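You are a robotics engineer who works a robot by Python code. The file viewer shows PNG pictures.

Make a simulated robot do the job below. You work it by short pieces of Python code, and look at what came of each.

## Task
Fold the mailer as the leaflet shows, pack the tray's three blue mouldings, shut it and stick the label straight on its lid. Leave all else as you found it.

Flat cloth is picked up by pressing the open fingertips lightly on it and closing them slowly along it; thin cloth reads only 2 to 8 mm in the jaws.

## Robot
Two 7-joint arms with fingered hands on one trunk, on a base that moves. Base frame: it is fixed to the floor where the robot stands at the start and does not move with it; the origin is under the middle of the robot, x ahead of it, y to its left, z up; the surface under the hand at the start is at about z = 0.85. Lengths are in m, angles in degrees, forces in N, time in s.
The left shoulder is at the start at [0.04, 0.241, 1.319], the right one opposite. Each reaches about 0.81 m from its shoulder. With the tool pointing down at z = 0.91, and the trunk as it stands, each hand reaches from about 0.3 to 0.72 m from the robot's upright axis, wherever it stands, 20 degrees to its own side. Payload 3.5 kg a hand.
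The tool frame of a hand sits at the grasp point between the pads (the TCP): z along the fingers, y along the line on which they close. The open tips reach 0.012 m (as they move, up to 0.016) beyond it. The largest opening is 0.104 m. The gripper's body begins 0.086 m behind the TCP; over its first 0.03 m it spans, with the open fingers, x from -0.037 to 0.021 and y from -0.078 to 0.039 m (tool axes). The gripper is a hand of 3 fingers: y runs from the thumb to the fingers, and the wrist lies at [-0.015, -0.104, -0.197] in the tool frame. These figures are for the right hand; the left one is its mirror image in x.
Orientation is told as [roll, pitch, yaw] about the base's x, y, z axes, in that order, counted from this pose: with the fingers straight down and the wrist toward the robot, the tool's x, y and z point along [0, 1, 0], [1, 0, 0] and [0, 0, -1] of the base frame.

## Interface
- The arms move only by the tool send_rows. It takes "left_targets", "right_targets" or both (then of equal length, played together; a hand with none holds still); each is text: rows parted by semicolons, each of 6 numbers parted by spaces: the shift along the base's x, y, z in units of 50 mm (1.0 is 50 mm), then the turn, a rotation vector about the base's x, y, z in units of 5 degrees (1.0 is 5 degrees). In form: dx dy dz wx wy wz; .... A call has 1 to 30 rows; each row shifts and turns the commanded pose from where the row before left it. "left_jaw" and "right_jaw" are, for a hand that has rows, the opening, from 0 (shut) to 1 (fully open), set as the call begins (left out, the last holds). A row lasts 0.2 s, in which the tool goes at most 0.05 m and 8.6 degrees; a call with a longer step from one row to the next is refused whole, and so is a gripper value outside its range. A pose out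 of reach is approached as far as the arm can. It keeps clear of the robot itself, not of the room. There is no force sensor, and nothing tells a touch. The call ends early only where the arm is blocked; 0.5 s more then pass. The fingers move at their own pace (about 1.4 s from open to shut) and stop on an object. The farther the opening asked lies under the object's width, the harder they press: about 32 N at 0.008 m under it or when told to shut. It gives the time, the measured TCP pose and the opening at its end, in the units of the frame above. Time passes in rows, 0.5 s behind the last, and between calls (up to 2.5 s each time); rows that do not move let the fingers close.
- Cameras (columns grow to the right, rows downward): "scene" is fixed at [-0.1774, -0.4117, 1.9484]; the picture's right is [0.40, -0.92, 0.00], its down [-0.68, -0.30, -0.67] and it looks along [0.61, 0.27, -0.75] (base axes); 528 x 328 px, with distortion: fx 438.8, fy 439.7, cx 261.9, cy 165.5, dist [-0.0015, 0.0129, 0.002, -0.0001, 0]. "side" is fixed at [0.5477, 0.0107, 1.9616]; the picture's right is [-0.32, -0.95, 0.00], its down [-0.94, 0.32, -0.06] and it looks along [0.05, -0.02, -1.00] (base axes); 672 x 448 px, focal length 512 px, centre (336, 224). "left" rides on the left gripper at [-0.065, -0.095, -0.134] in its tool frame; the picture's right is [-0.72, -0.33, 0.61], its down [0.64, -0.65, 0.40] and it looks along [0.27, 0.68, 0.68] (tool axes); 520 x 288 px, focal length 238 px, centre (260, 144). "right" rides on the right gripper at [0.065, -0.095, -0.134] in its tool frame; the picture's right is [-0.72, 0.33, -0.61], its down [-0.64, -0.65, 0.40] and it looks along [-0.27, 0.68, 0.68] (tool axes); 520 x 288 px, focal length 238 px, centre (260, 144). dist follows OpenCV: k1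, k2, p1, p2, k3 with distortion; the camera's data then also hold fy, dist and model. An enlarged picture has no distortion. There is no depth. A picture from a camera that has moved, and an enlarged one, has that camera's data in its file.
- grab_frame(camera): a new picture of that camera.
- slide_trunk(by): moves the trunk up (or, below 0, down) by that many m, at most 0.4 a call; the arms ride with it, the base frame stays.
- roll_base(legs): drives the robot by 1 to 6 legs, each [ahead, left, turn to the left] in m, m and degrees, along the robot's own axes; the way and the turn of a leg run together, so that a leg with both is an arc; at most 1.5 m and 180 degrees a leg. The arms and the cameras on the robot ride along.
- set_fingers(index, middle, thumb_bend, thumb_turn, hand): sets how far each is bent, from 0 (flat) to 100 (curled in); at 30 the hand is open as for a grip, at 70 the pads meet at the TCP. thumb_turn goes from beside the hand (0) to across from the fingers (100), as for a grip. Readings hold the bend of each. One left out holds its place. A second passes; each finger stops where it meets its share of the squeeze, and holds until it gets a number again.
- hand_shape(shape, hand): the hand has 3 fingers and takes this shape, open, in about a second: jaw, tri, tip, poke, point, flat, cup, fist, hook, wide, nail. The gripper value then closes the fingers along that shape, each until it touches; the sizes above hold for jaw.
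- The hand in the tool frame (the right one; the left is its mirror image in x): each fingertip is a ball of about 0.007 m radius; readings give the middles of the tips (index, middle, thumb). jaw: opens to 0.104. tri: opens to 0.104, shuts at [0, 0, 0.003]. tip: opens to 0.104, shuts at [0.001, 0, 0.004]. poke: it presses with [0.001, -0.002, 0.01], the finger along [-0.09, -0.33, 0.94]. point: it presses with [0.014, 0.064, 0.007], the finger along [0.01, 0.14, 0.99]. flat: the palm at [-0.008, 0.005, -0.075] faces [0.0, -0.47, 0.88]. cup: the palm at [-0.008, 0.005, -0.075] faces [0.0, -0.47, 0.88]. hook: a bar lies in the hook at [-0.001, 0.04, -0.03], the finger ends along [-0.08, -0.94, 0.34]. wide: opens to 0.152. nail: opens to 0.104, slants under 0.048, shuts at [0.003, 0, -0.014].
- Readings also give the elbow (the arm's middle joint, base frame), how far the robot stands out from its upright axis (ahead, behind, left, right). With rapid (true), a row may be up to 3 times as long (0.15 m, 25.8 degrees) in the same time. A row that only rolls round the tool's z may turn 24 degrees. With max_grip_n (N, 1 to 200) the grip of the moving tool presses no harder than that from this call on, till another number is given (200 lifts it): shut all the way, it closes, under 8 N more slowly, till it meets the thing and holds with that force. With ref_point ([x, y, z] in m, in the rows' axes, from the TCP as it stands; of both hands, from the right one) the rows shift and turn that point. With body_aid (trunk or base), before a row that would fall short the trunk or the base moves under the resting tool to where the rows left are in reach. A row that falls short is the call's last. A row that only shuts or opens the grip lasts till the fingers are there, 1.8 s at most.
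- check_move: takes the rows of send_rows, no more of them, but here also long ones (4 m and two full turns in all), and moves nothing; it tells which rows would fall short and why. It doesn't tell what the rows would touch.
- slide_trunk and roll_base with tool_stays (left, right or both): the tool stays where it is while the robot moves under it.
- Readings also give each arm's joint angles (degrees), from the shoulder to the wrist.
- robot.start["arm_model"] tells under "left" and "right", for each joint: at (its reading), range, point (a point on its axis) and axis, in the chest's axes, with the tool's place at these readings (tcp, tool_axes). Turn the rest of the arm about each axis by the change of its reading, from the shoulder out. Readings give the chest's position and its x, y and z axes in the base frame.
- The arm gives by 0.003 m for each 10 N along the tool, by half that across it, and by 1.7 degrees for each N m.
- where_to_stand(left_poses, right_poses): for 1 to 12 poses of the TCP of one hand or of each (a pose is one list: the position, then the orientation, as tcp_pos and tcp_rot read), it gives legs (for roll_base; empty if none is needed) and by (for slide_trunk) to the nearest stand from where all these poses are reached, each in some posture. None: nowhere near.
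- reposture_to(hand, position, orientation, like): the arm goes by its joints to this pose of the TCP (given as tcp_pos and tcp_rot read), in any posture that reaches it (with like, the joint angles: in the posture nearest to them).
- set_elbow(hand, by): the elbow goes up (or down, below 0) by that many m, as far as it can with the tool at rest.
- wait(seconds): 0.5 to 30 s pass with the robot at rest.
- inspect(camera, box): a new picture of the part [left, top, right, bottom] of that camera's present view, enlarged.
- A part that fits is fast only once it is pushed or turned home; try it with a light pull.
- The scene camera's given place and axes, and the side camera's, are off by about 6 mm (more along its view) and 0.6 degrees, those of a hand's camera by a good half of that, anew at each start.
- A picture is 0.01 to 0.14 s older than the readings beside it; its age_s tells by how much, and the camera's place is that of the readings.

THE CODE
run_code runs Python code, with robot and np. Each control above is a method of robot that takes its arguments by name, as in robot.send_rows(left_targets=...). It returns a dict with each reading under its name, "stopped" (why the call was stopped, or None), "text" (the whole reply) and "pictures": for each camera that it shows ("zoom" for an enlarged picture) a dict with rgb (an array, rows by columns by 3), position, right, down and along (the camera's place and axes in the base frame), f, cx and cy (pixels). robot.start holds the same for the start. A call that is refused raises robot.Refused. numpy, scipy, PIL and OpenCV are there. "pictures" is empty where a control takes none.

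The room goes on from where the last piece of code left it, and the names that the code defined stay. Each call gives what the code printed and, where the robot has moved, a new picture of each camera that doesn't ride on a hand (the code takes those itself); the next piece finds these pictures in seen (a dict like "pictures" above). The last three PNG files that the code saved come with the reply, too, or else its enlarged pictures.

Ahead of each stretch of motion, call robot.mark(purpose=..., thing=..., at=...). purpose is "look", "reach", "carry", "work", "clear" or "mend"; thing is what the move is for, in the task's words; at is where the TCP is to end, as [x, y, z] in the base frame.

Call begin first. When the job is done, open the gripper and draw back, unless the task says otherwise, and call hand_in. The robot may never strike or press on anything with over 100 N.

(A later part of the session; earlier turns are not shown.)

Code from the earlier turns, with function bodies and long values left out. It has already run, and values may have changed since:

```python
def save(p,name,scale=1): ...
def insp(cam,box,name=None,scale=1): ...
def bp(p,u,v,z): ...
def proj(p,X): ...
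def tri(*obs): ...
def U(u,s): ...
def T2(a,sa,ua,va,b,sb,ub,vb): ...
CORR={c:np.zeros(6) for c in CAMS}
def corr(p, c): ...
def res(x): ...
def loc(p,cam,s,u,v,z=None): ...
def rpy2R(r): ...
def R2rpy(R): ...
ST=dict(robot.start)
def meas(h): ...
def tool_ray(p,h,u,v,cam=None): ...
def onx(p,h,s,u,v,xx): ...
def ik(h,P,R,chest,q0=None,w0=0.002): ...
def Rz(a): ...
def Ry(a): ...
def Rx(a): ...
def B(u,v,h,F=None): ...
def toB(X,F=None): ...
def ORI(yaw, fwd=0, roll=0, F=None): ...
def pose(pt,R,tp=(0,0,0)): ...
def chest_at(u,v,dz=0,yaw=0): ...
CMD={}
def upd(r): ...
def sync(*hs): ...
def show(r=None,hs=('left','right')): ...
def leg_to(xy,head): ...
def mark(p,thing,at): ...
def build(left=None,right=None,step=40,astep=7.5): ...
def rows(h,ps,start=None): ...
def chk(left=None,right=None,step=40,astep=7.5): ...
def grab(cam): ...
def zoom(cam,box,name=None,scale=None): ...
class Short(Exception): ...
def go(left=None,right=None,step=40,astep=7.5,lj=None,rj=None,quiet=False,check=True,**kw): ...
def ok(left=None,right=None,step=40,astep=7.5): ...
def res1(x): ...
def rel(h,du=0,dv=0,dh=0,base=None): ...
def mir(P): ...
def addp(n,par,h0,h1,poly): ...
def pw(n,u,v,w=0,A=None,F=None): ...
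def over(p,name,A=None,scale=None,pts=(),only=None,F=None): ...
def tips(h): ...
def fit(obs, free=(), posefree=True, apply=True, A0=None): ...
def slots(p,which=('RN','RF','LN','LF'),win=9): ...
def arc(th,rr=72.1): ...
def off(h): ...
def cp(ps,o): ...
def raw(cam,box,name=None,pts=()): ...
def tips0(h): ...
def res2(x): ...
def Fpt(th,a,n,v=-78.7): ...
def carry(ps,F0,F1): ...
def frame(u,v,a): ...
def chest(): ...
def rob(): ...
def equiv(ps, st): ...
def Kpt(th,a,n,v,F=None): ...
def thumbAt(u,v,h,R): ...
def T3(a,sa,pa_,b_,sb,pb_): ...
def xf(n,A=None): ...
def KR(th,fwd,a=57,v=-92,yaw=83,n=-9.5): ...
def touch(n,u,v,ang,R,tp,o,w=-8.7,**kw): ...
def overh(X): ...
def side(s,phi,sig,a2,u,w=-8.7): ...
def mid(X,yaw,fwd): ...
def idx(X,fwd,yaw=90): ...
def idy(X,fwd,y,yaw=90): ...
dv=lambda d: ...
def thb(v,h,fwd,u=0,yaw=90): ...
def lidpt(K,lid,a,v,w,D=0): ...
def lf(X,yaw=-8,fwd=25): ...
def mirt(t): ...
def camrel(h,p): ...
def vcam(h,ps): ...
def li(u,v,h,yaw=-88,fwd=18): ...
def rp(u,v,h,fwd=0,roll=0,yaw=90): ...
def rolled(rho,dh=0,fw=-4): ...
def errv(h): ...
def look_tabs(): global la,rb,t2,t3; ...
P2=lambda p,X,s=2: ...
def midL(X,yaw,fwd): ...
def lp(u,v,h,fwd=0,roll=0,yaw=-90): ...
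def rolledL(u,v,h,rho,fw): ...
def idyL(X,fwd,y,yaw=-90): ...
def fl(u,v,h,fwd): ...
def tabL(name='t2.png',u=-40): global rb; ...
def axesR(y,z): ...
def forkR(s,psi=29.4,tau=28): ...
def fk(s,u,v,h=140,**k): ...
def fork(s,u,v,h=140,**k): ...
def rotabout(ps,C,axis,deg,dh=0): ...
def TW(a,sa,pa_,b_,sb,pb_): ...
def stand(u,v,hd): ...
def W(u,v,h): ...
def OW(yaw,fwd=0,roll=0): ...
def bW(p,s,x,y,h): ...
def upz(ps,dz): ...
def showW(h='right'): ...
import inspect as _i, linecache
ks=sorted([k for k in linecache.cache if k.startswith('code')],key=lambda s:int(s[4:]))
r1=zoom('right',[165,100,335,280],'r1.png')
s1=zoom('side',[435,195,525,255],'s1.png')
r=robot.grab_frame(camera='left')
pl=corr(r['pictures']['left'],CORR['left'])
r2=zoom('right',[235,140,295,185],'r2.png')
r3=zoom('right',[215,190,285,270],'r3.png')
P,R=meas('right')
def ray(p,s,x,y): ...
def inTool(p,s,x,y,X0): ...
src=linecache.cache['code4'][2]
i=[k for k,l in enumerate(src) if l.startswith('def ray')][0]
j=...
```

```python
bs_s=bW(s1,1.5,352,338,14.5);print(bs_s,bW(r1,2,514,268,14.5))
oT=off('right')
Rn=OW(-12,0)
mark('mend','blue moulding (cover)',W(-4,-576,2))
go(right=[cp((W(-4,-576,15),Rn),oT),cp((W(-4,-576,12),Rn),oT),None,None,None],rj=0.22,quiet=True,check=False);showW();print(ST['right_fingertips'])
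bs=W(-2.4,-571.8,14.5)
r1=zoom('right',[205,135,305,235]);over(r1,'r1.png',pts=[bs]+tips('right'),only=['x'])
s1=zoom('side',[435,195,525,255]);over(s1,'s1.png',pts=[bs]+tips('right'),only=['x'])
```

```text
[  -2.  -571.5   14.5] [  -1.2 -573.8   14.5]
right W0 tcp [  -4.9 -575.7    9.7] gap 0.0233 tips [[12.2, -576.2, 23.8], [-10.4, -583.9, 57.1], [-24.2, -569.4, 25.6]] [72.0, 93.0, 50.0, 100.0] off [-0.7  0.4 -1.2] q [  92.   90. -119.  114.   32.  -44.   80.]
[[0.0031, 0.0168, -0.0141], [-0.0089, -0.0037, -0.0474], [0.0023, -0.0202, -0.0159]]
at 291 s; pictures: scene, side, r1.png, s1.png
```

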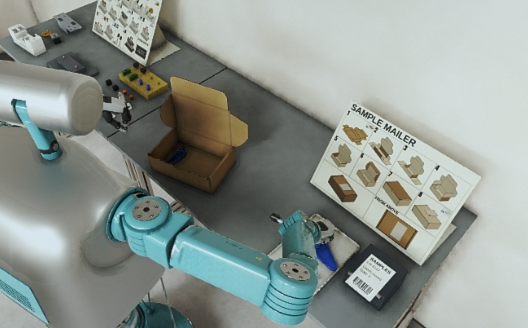

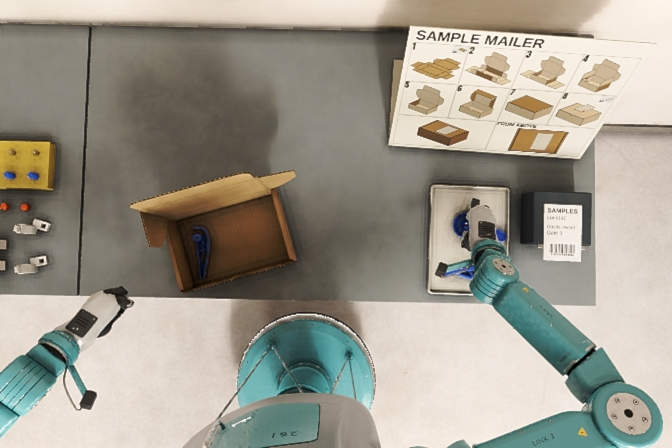

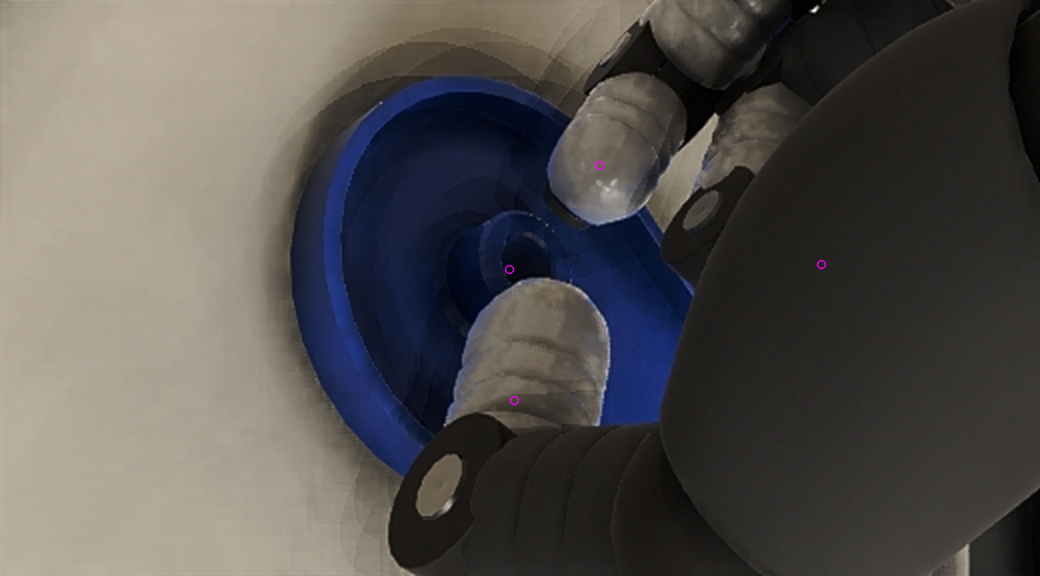

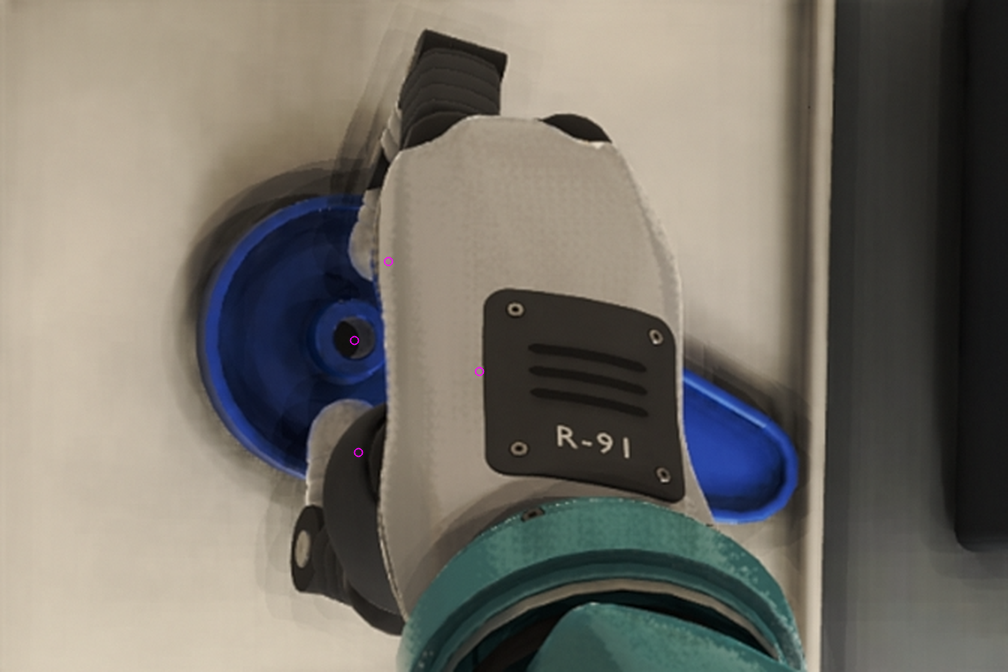

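```python
oT=off('right')
Gn=(W(-4.9,-576.0,-1.5),Rn)
go(right=[cp(upz(Gn,4),oT),cp(Gn,oT)],step=7,quiet=True,check=False);showW();print(ST['right_fingertips'])
r1=zoom('right',[205,135,305,235]);over(r1,'r1.png',pts=[bs]+tips('right'),only=['x'])
```

```text
right W0 tcp [  -3.7 -574.9    2.5] gap 0.0235 tips [[13.1, -576.8, 16.9], [-9.4, -583.0, 49.8], [-22.1, -569.1, 18.3]] [72.0, 93.0, 50.0, 100.0] off [0.9 1.1 2.8] q [  91.   89. -119.  113.   30.  -43.   82.]
[[0.0017, 0.0169, -0.0143], [-0.0089, -0.0037, -0.0474], [0.0019, -0.0192, -0.0159]]
at 295 s; pictures: scene, side, r1.png
```

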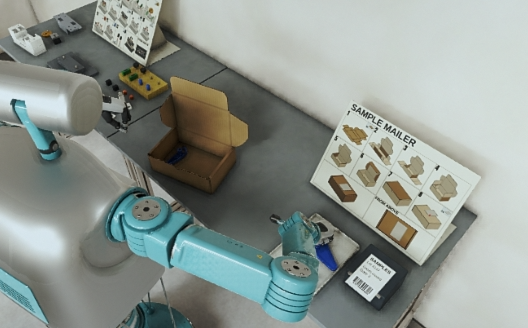

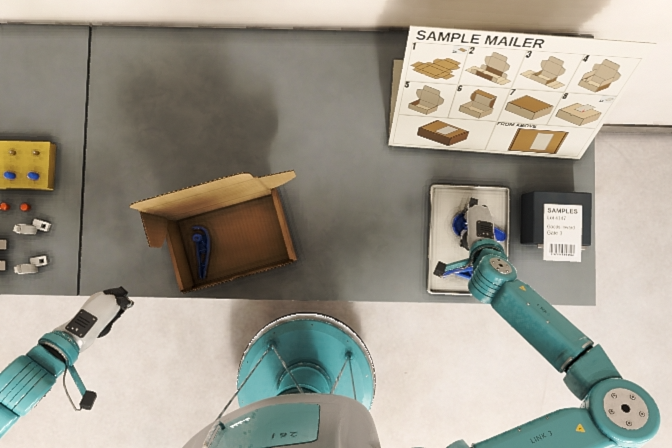

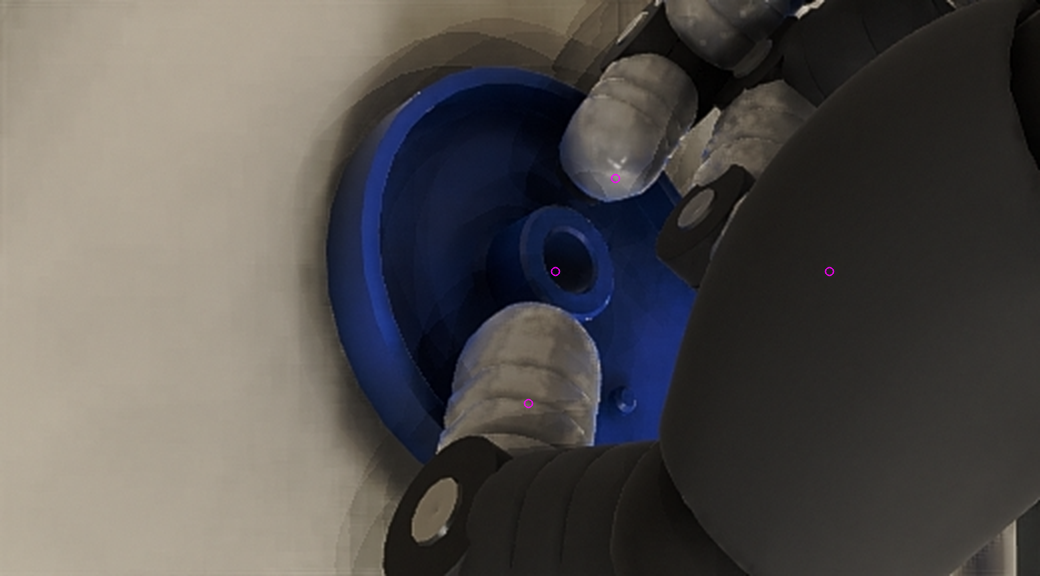

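```python
go(right=[rel('right',-0.5,-0.5,0.8)],quiet=True,check=False,rj=0,max_grip_n=10)
upd(robot.wait(seconds=0.5));showW();print(ST['right_fingertips'])
r1=zoom('right',[205,135,305,235]);over(r1,'r1.png',pts=[bs]+tips('right'),only=['x'])
s1=zoom('side',[435,195,525,255]);over(s1,'s1.png',pts=[bs]+tips('right'),only=['x'])
```

```text
right W0 tcp [  -3.5 -575.     2.1] gap 0.0115 tips [[8.5, -574.3, 16.6], [-9.8, -583.0, 51.7], [-16.7, -569.9, 18.8]] [74.0, 95.0, 50.0, 100.0] off [1.5 1.4 1.6] q [  91.   89. -119.  113.   29.  -42.   83.]
[[0.0033, 0.0117, -0.0144], [-0.0087, -0.0042, -0.0497], [0.0025, -0.0138, -0.0168]]
at 299 s; pictures: scene, side, r1.png, s1.png
```

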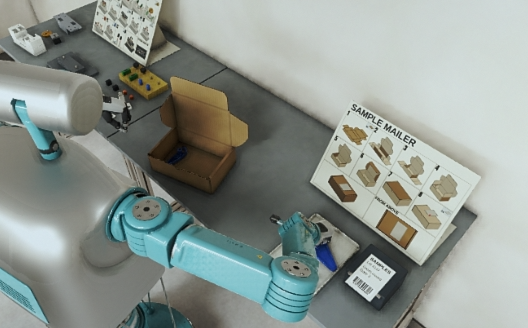

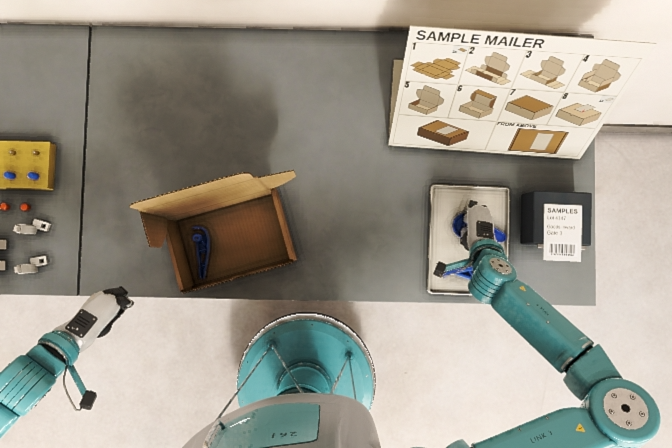

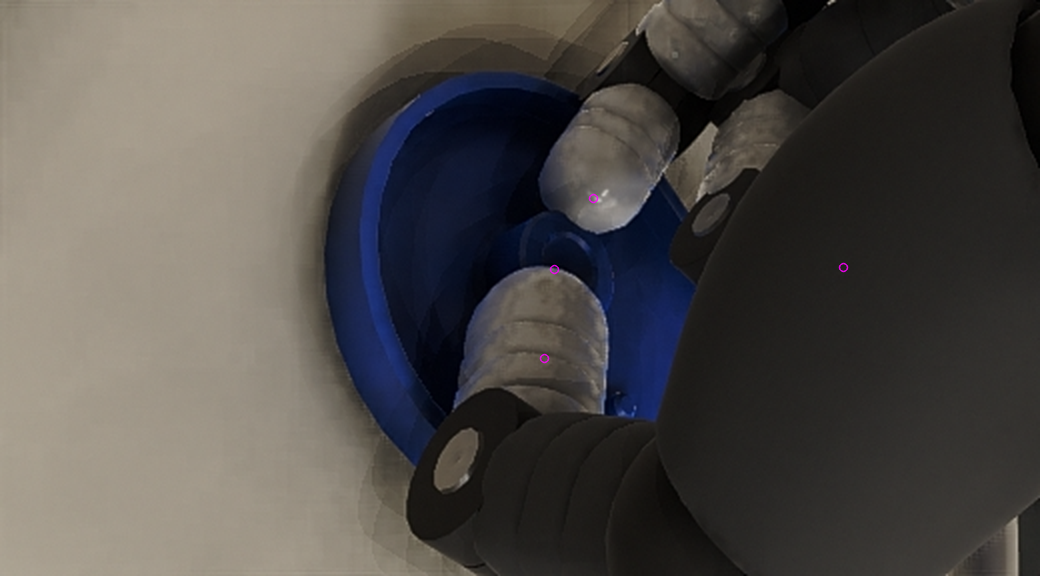

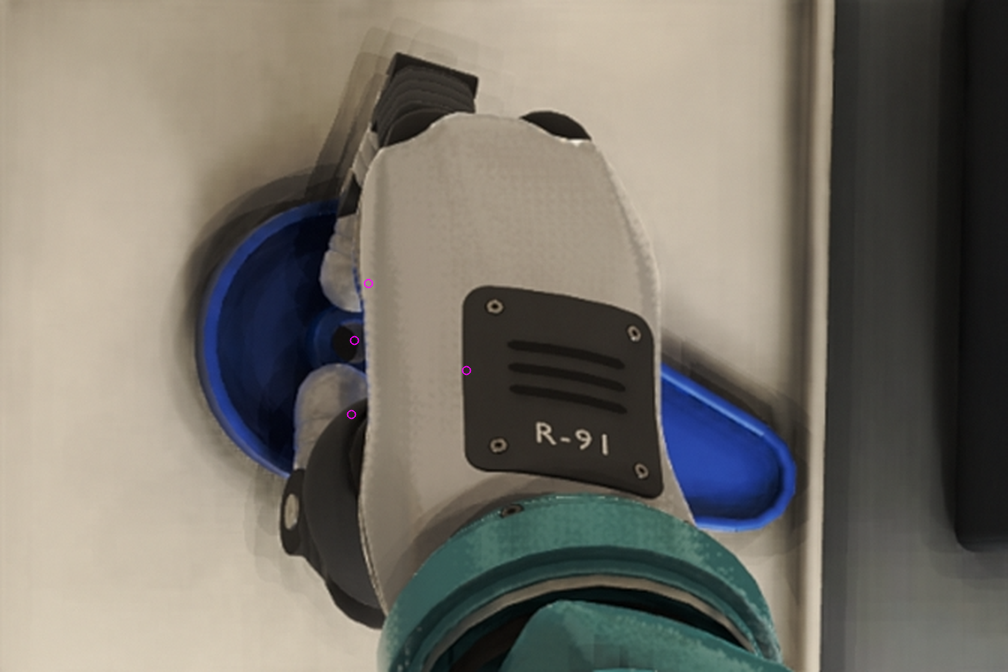

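```python
mark('carry','blue moulding (cover)',B(-32,6,2))
go(right=[rel('right',0,0,8),rel('right',0,0,16),rel('right',0,0,24)],step=8.1,quiet=True,check=False);showW();print(ST['right_fingertips'])
r1=zoom('right',[185,125,345,275],'r1.png')
s1=zoom('side',[435,195,525,255],'s1.png');sc=zoom('scene',[285,205,365,275],'s2.png')
```

```text
right W0 tcp [  -5.4 -577.    23.3] gap 0.0101 tips [[6.4, -575.8, 37.3], [-9.5, -585.3, 81.8], [-18.2, -571.7, 38.3]] [74.0, 100.0, 50.0, 100.0] off [-0.9  0.1 -1.2] q [  92.   92. -116.  116.   35.  -45.   77.]
[[0.0037, 0.0113, -0.014], [-0.0086, -0.0023, -0.0585], [0.0026, -0.0136, -0.015]]
at 302 s; pictures: scene, side, r1.png, s1.png, s2.png
```

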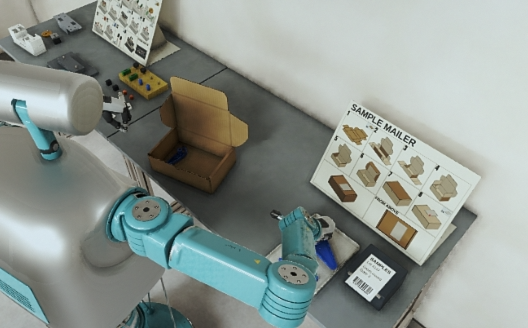

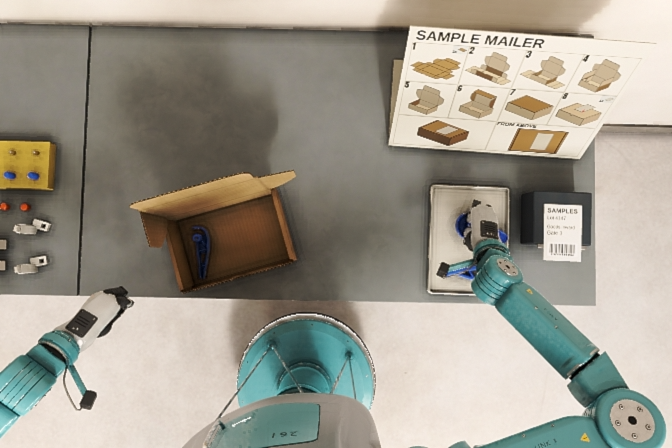

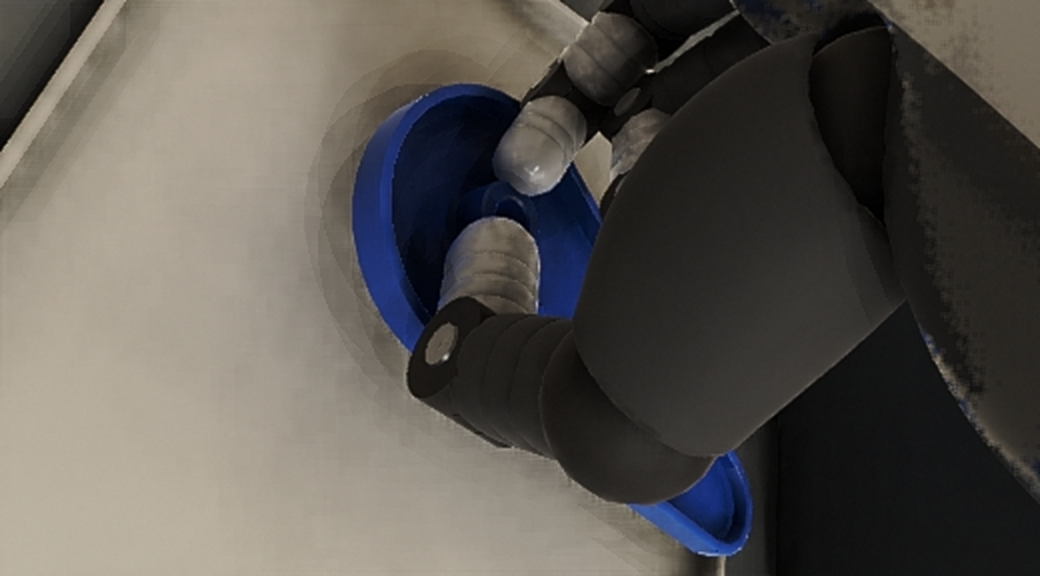

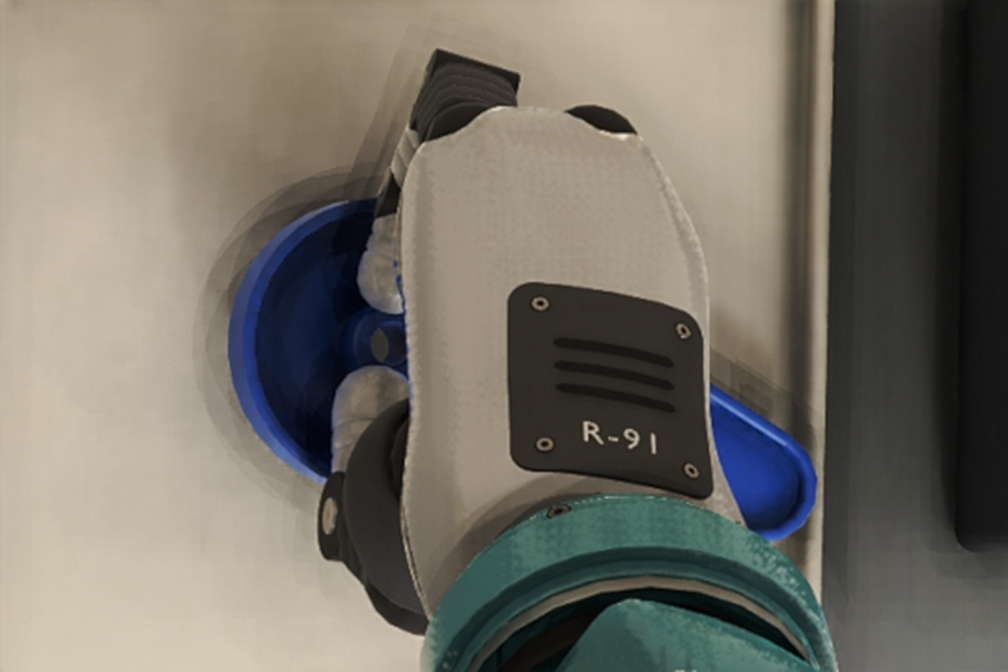

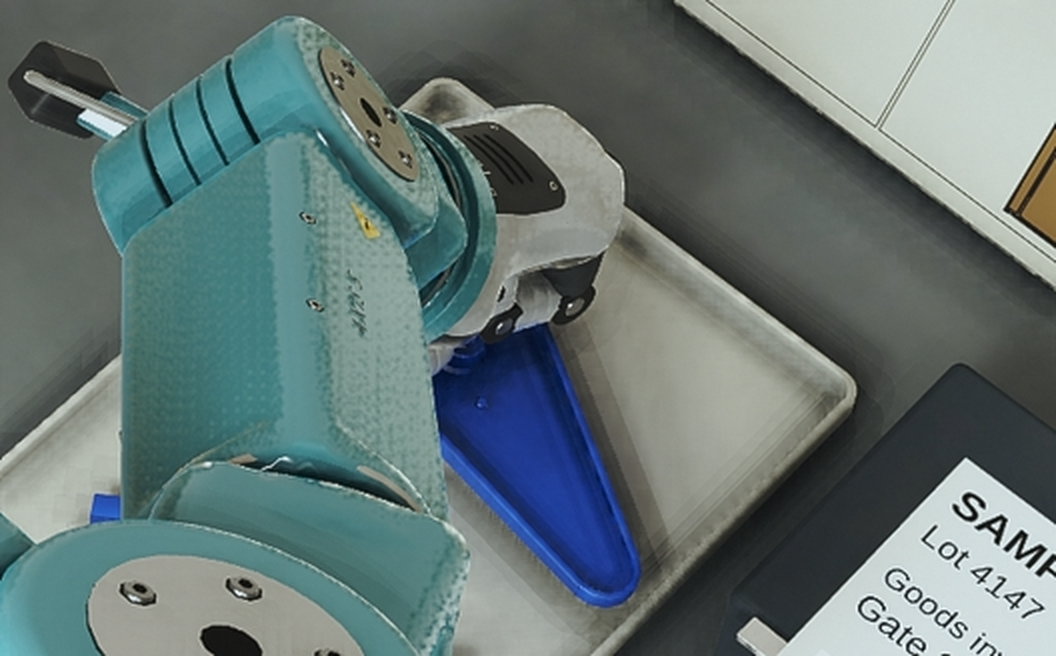

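```python
o=off('right')
P2=(B(-32,10,2.5),ORI(88,0))
Cw=[(W(-5,-572,45),OW(-11,0)),(W(-8,-535,80),OW(-3,0)),(B(-35,-290,118),ORI(35,0)),(B(-33,-90,120),ORI(74,0)),(B(-32,-10,110),ORI(86,0)),(B(-32,10,80),ORI(88,0)),upz(P2,30)]
print(ok(None,Cw+[P2]))
go(None,[cp(p_,o) for p_ in Cw],step=[15,28,42,42,35,25,22],astep=7,check=False);showW()
r1=grab('right');save(r1,'r1.png',2)
z0=zoom('side',[115,155,325,305],'z0.png')
```

```text
['every row is in reach']
right tcp [-31.5   9.3  33.6] gap 0.0095  err(meas-cmd) [-0.5 -0.7 -0.1] mm 0.2 deg q [  87   20 -103   86  103  -41  -35]
    tips [[-34.9, 20.7, 47.6], [-23.1, 6.6, 92.1], [-34.6, -4.3, 48.6]] [74.0, 100.0, 50.0, 100.0]
right W0 tcp [-64.4 -71.1  33.6] gap 0.0095 tips [[-70.6, -61.0, 47.6], [-55.6, -71.4, 92.1], [-63.8, -84.9, 48.6]] [74.0, 100.0, 50.0, 100.0] off [-0.5 -0.7 -0.1] q [  87.   20. -103.   86.  103.  -41.  -35.]
at 311 s; pictures: scene, side, r1.png, z0.png
```

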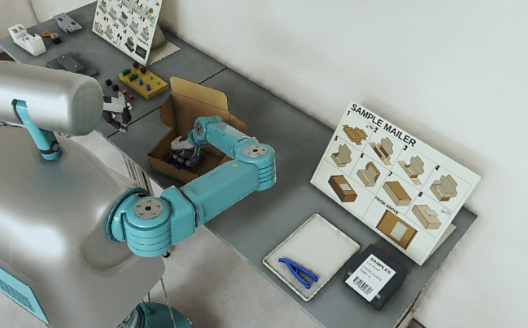

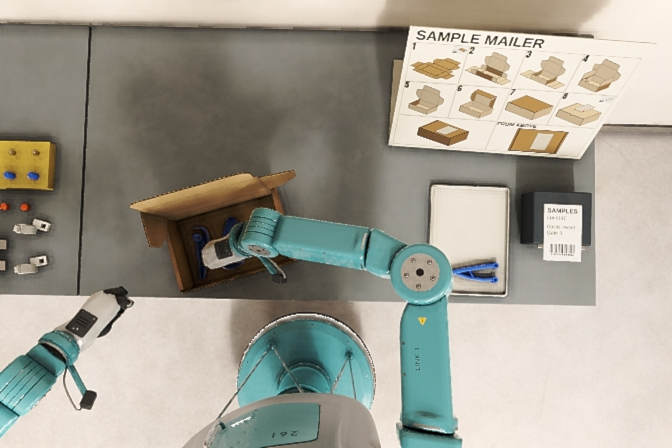

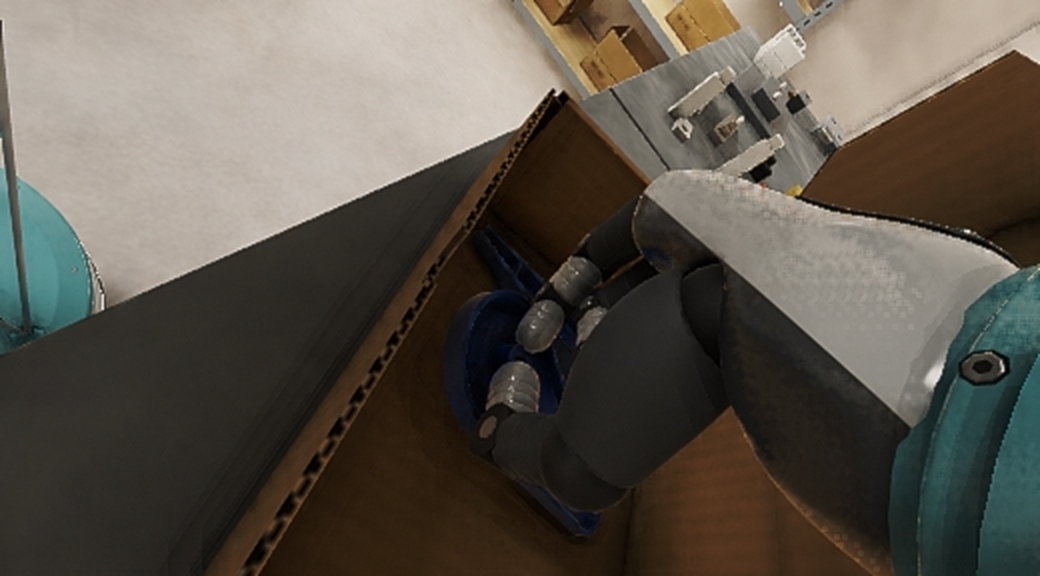

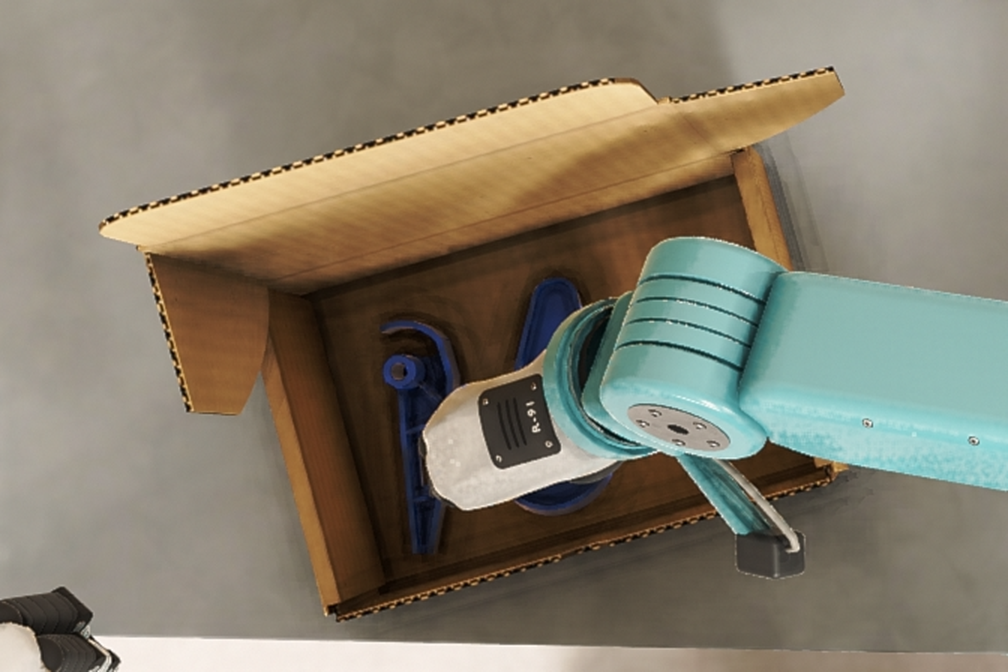

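```python
o=off('right')
P2=(B(-31,12,3),ORI(93,0))
go(None,[cp(upz(P2,12),o),cp(P2,o)],step=[12,6],check=False,quiet=True);showW()
mark('clear','blue moulding (cover)',upz(P2,110)[0])
go(None,[upz(CMD['right'],0.5)],rj=0.24,quiet=True,check=False)
go(None,[cp(upz(P2,20),o),cp((B(-28,8,70),ORI(90,0)),o),cp((B(-25,-10,115),ORI(84,0)),o)],step=[12,35,45],quiet=True,check=False);showW()
r1=grab('right');save(r1,'r1.png',2)
s1=zoom('side',[435,235,525,300],'s1.png');sc=zoom('scene',[265,240,335,300],'s2.png')
```

```text
right W0 tcp [-64.4 -67.1   4.5] gap 0.01 tips [[-71.5, -57.6, 18.6], [-55.6, -66.9, 63.0], [-63.5, -81.4, 19.9]] [74.0, 100.0, 50.0, 100.0] off [0.  0.4 1.4] q [  82.   17. -101.   79.  105.  -43.  -46.]
right W0 tcp [-54.5 -89.3 113.3] gap 0.0248 tips [[-59.4, -69.5, 126.2], [-45.2, -92.1, 160.2], [-52.6, -110.4, 128.7]] [71.0, 93.0, 50.0, 100.0] off [-2.3 -1.5 -1.8] q [  96.   25. -101.   93.  105.  -45.  -27.]
at 319 s; pictures: scene, side, r1.png, s1.png, s2.png
```

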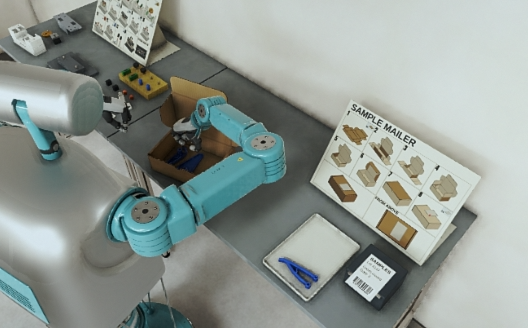

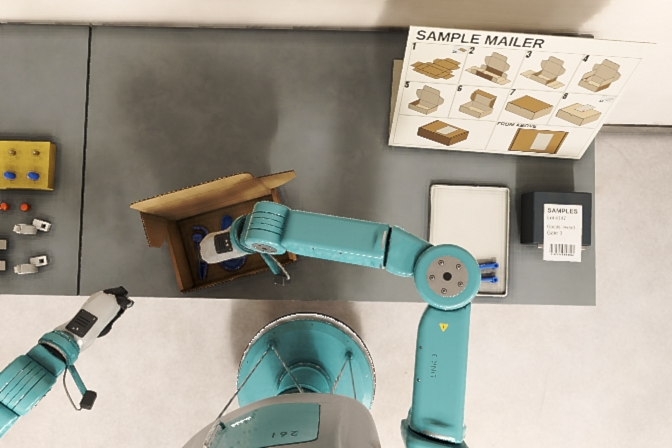

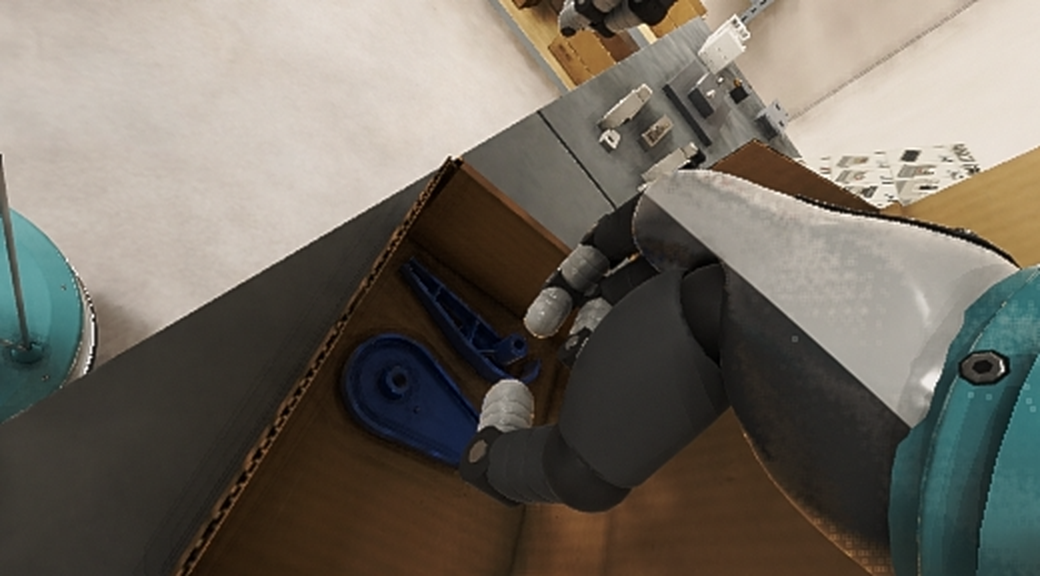

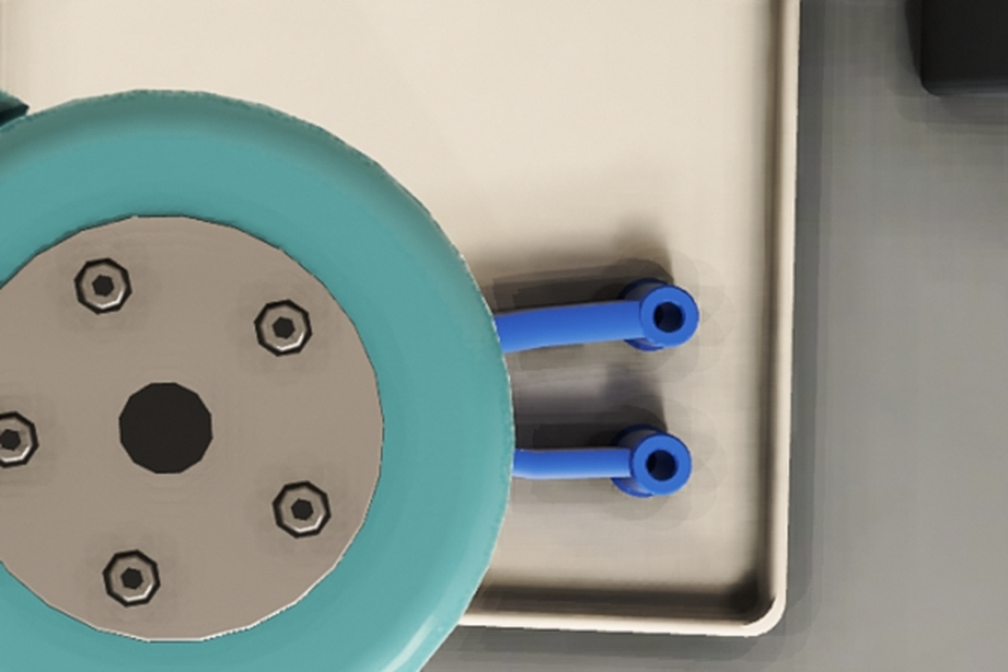

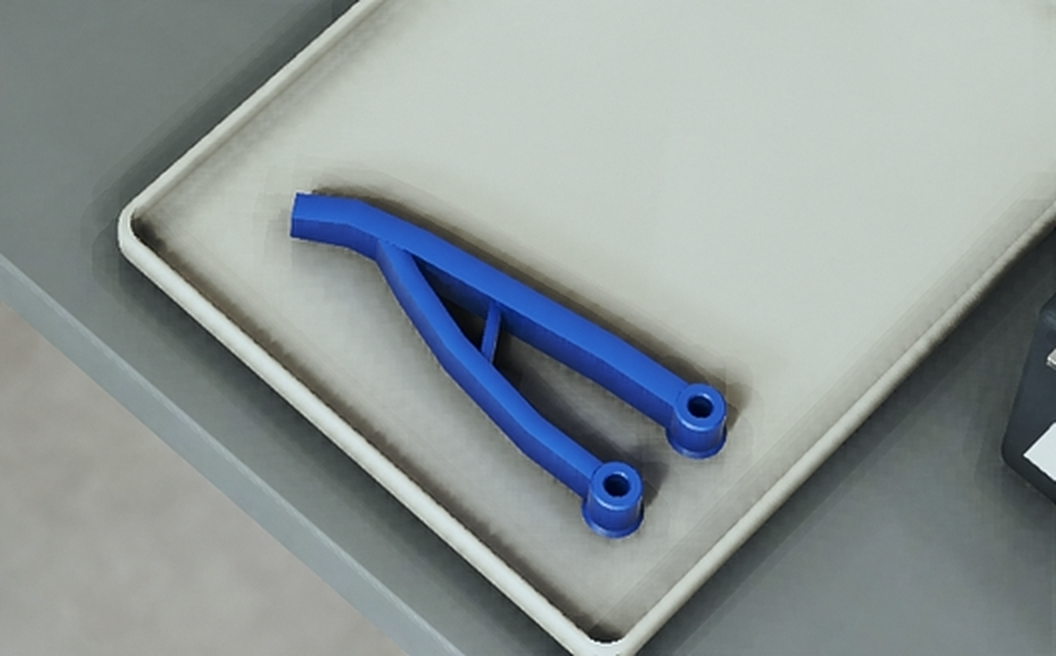

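```python
print(TW(s1,1.5,(668,315),sc,2,(700,405)),TW(s1,1.5,(661,464),sc,2,(617,485)))
print('far arm top edge',[bW(sc,2,x,y,13.5).tolist() for x,y in((450,243),(550,297),(600,326),(680,382))])
print('near arm top edge',[bW(sc,2,x,y,13.5).tolist() for x,y in((445,345),(480,390),(522,428),(585,470))])
print('side',[bW(s1,1.5,x,y,13.5).tolist() for x,y in((500,313),(620,300),(516,477),(620,476))])
G3=(W(-104.6,-597,16),OW(2.5,0))
oT=np.array([0.0,0.0,-0.0010])
mark('reach','blue moulding (wishbone)',G3[0])
way=[cp((B(-25,-130,122),ORI(62,0)),o),cp((W(-95,-490,100),OW(14,0)),oT),cp(upz(G3,52),oT),cp(upz(G3,20),oT)]
print(ok(None,way+[G3]))
upd(robot.hand_shape(shape='jaw',hand='right'))
go(None,way,step=[48,48,40,22],astep=8.5,rj=0.44,quiet=True);showW()
r1=zoom('right',[165,130,335,280]);over(r1,'r1.png',pts=tips('right'),only=['x'])
s1=zoom('side',[435,235,525,300]);over(s1,'s1.png',pts=tips('right'),only=['x'])
```

```text
(array([ -88.6, -632.6,   15.3]), 0.4) (array([-119.2, -630.7,   14.9]), 0.2)
far arm top edge [[-94.8, -557.5, 13.5], [-89.6, -585.8, 13.5], [-87.5, -600.2, 13.5], [-86.3, -624.5, 13.5]]
near arm top edge [[-117.7, -575.0, 13.5], [-121.4, -589.3, 13.5], [-122.4, -603.5, 13.5], [-120.7, -622.0, 13.5]]
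side [[-87.9, -598.5, 13.5], [-85.4, -623.4, 13.5], [-121.7, -601.1, 13.5], [-121.6, -622.6, 13.5]]
['every row is in reach']
right W0 tcp [-104.3 -598.3   36.3] gap 0.0459 tips [[-74.1, -591.2, 31.5], [-74.2, -607.6, 31.5], [-135.3, -599.4, 33.4]] [52.0, 52.0, 53.0, 100.0] off [-0.1 -1.4 -0.7] q [ 101.  117. -122.  128.   47.  -37.   39.]
at 325 s; pictures: scene, side, r1.png, s1.png
```

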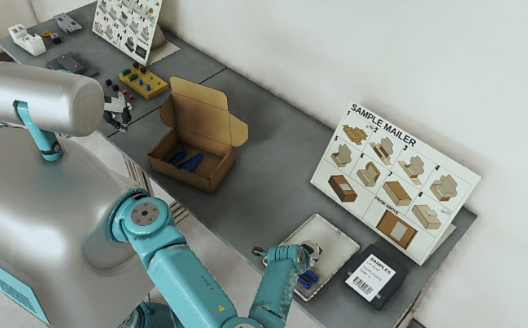

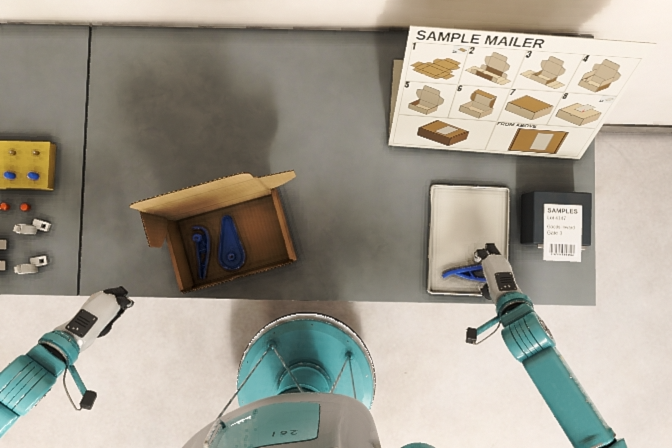

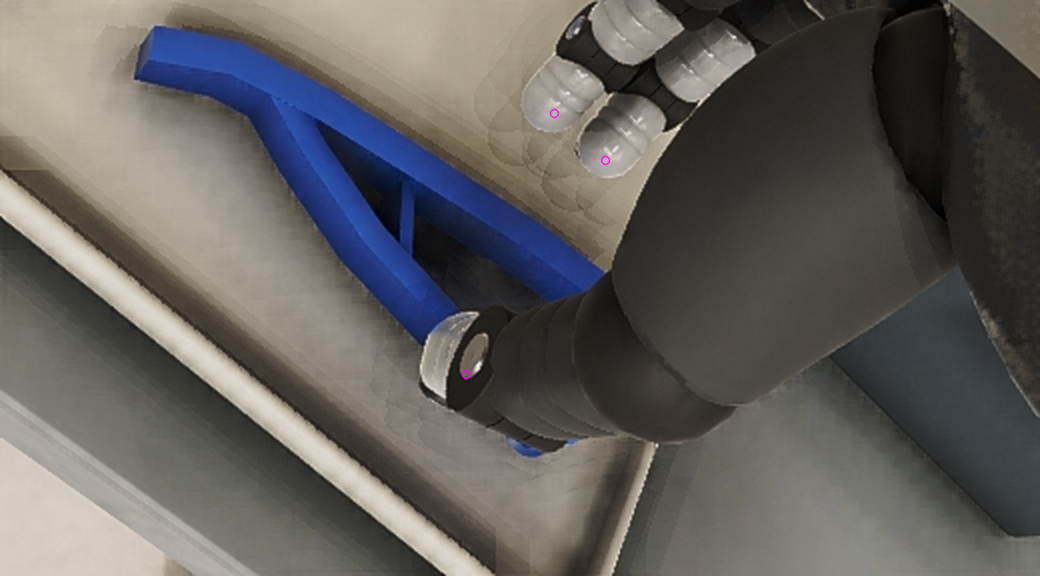

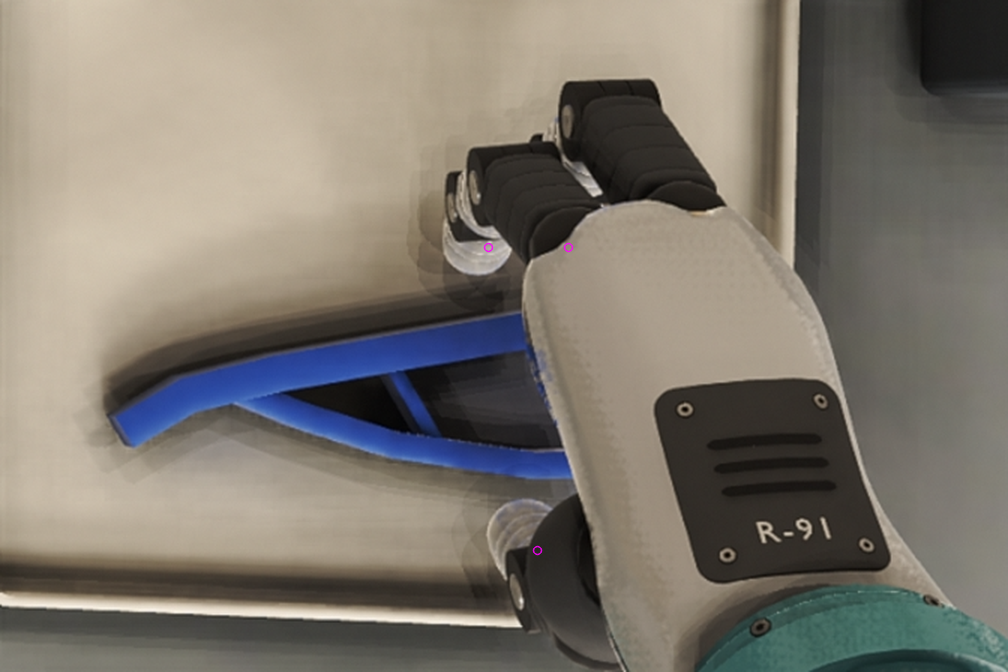

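```python
oT=off('right')
G3=(W(-106.3,-599,16.2),OW(3,0))
go(None,[cp(upz(G3,9),oT),cp(G3,oT)],step=11,quiet=True,check=False);showW()
dz=(off('right')-oT)[2]*1000;print(dz)
go(None,[upz(CMD['right'],max(0,dz-0.3) if dz>0.9 else 0)],rj=0,max_grip_n=10,quiet=True,check=False);showW()
r1=zoom('right',[165,130,335,280]);over(r1,'r1.png',pts=tips('right'),only=['x'])
s1=zoom('side',[435,235,525,300]);over(s1,'s1.png',pts=tips('right'),only=['x'])
```

```text
right W0 tcp [-105.8 -600.2   18.1] gap 0.0459 tips [[-75.6, -592.8, 13.3], [-75.6, -609.2, 13.3], [-136.8, -601.6, 15.2]] [52.0, 52.0, 53.0, 100.0] off [-0.  -2.7  1.2] q [ 102.  116. -127.  126.   41.  -34.   42.]
1.9000000000000128
right W0 tcp [-104.8 -599.4   19.6] gap 0.0333 tips [[-83.0, -592.7, 15.0], [-80.6, -608.8, 16.1], [-129.1, -601.1, 16.2]] [58.0, 58.0, 57.0, 100.0] off [ 1.2 -2.3  1.1] q [ 102.  116. -126.  126.   42.  -35.   42.]
at 330 s; pictures: scene, side, r1.png, s1.png
```

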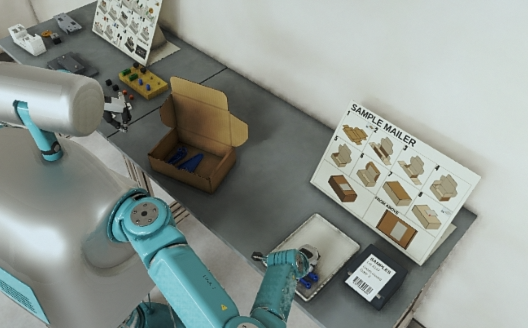

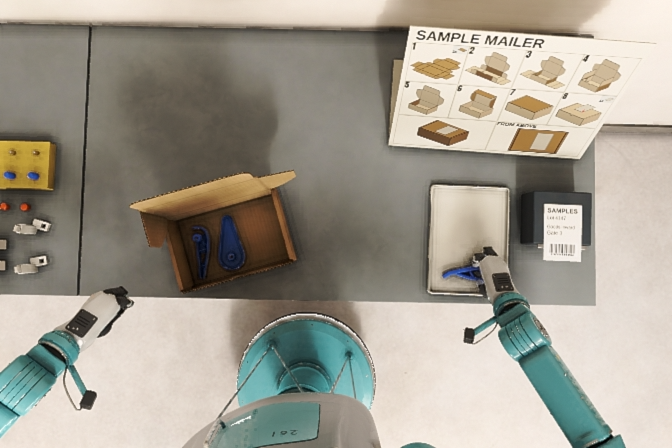

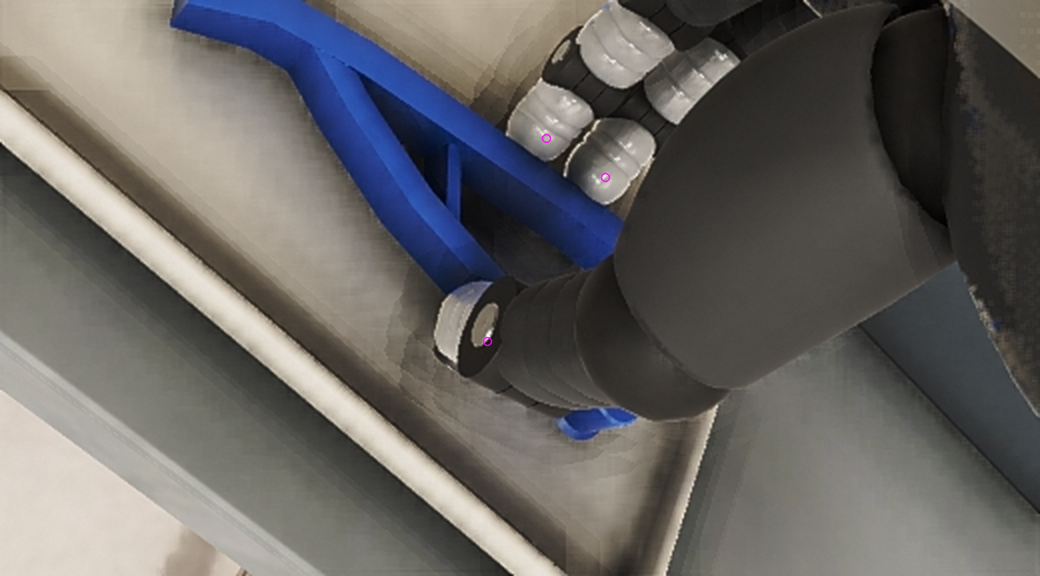

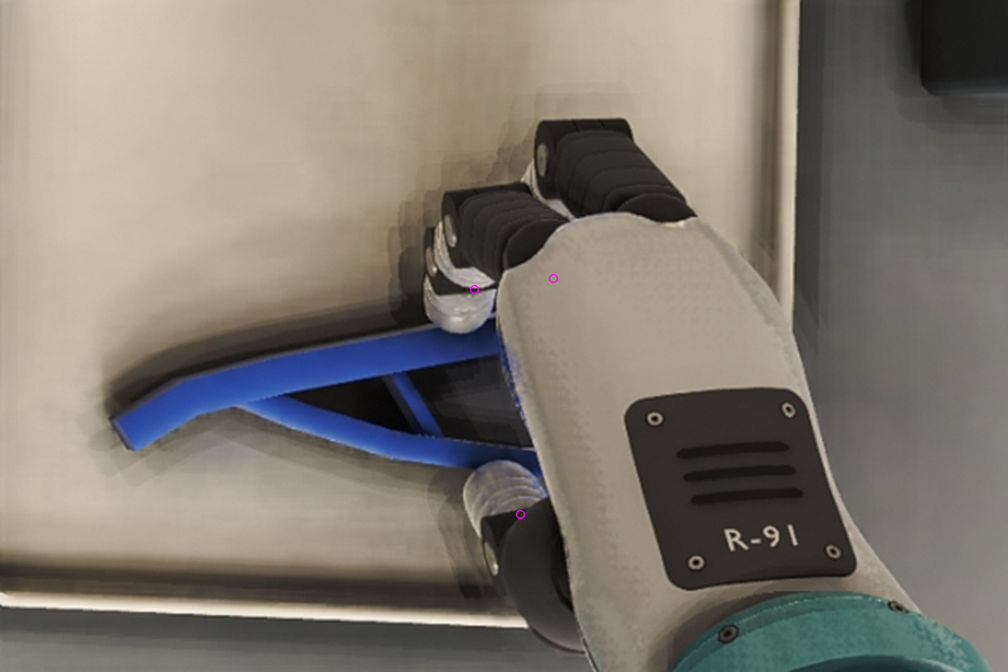

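```python
go(None,[None],rj=0.39,quiet=True,check=False)
go(None,[rel('right',0,0,-3.6)],quiet=True,check=False);showW()
go(None,[None],rj=0,max_grip_n=12,quiet=True,check=False);showW()
r1=zoom('right',[165,130,335,280]);over(r1,'r1.png',pts=tips('right'),only=['x'])
s1=zoom('side',[435,235,525,300]);over(s1,'s1.png',pts=tips('right'),only=['x'])
```

```text
right W0 tcp [-106.1 -598.7   14.8] gap 0.038 tips [[-79.9, -591.2, 10.9], [-78.1, -607.7, 11.3], [-135.2, -600.1, 11.8]] [55.0, 54.0, 55.0, 100.0] off [ 0.2 -1.2 -0.1] q [ 102.  116. -127.  126.   41.  -34.   43.]
right W0 tcp [-106.  -598.8   15.2] gap 0.0258 tips [[-87.6, -591.5, 9.9], [-83.7, -608.7, 10.7], [-130.2, -601.0, 10.9]] [60.0, 58.0, 59.0, 100.0] off [ 0.2 -1.3  0.3] q [ 102.  116. -127.  126.   41.  -34.   43.]
at 336 s; pictures: scene, side, r1.png, s1.png
```

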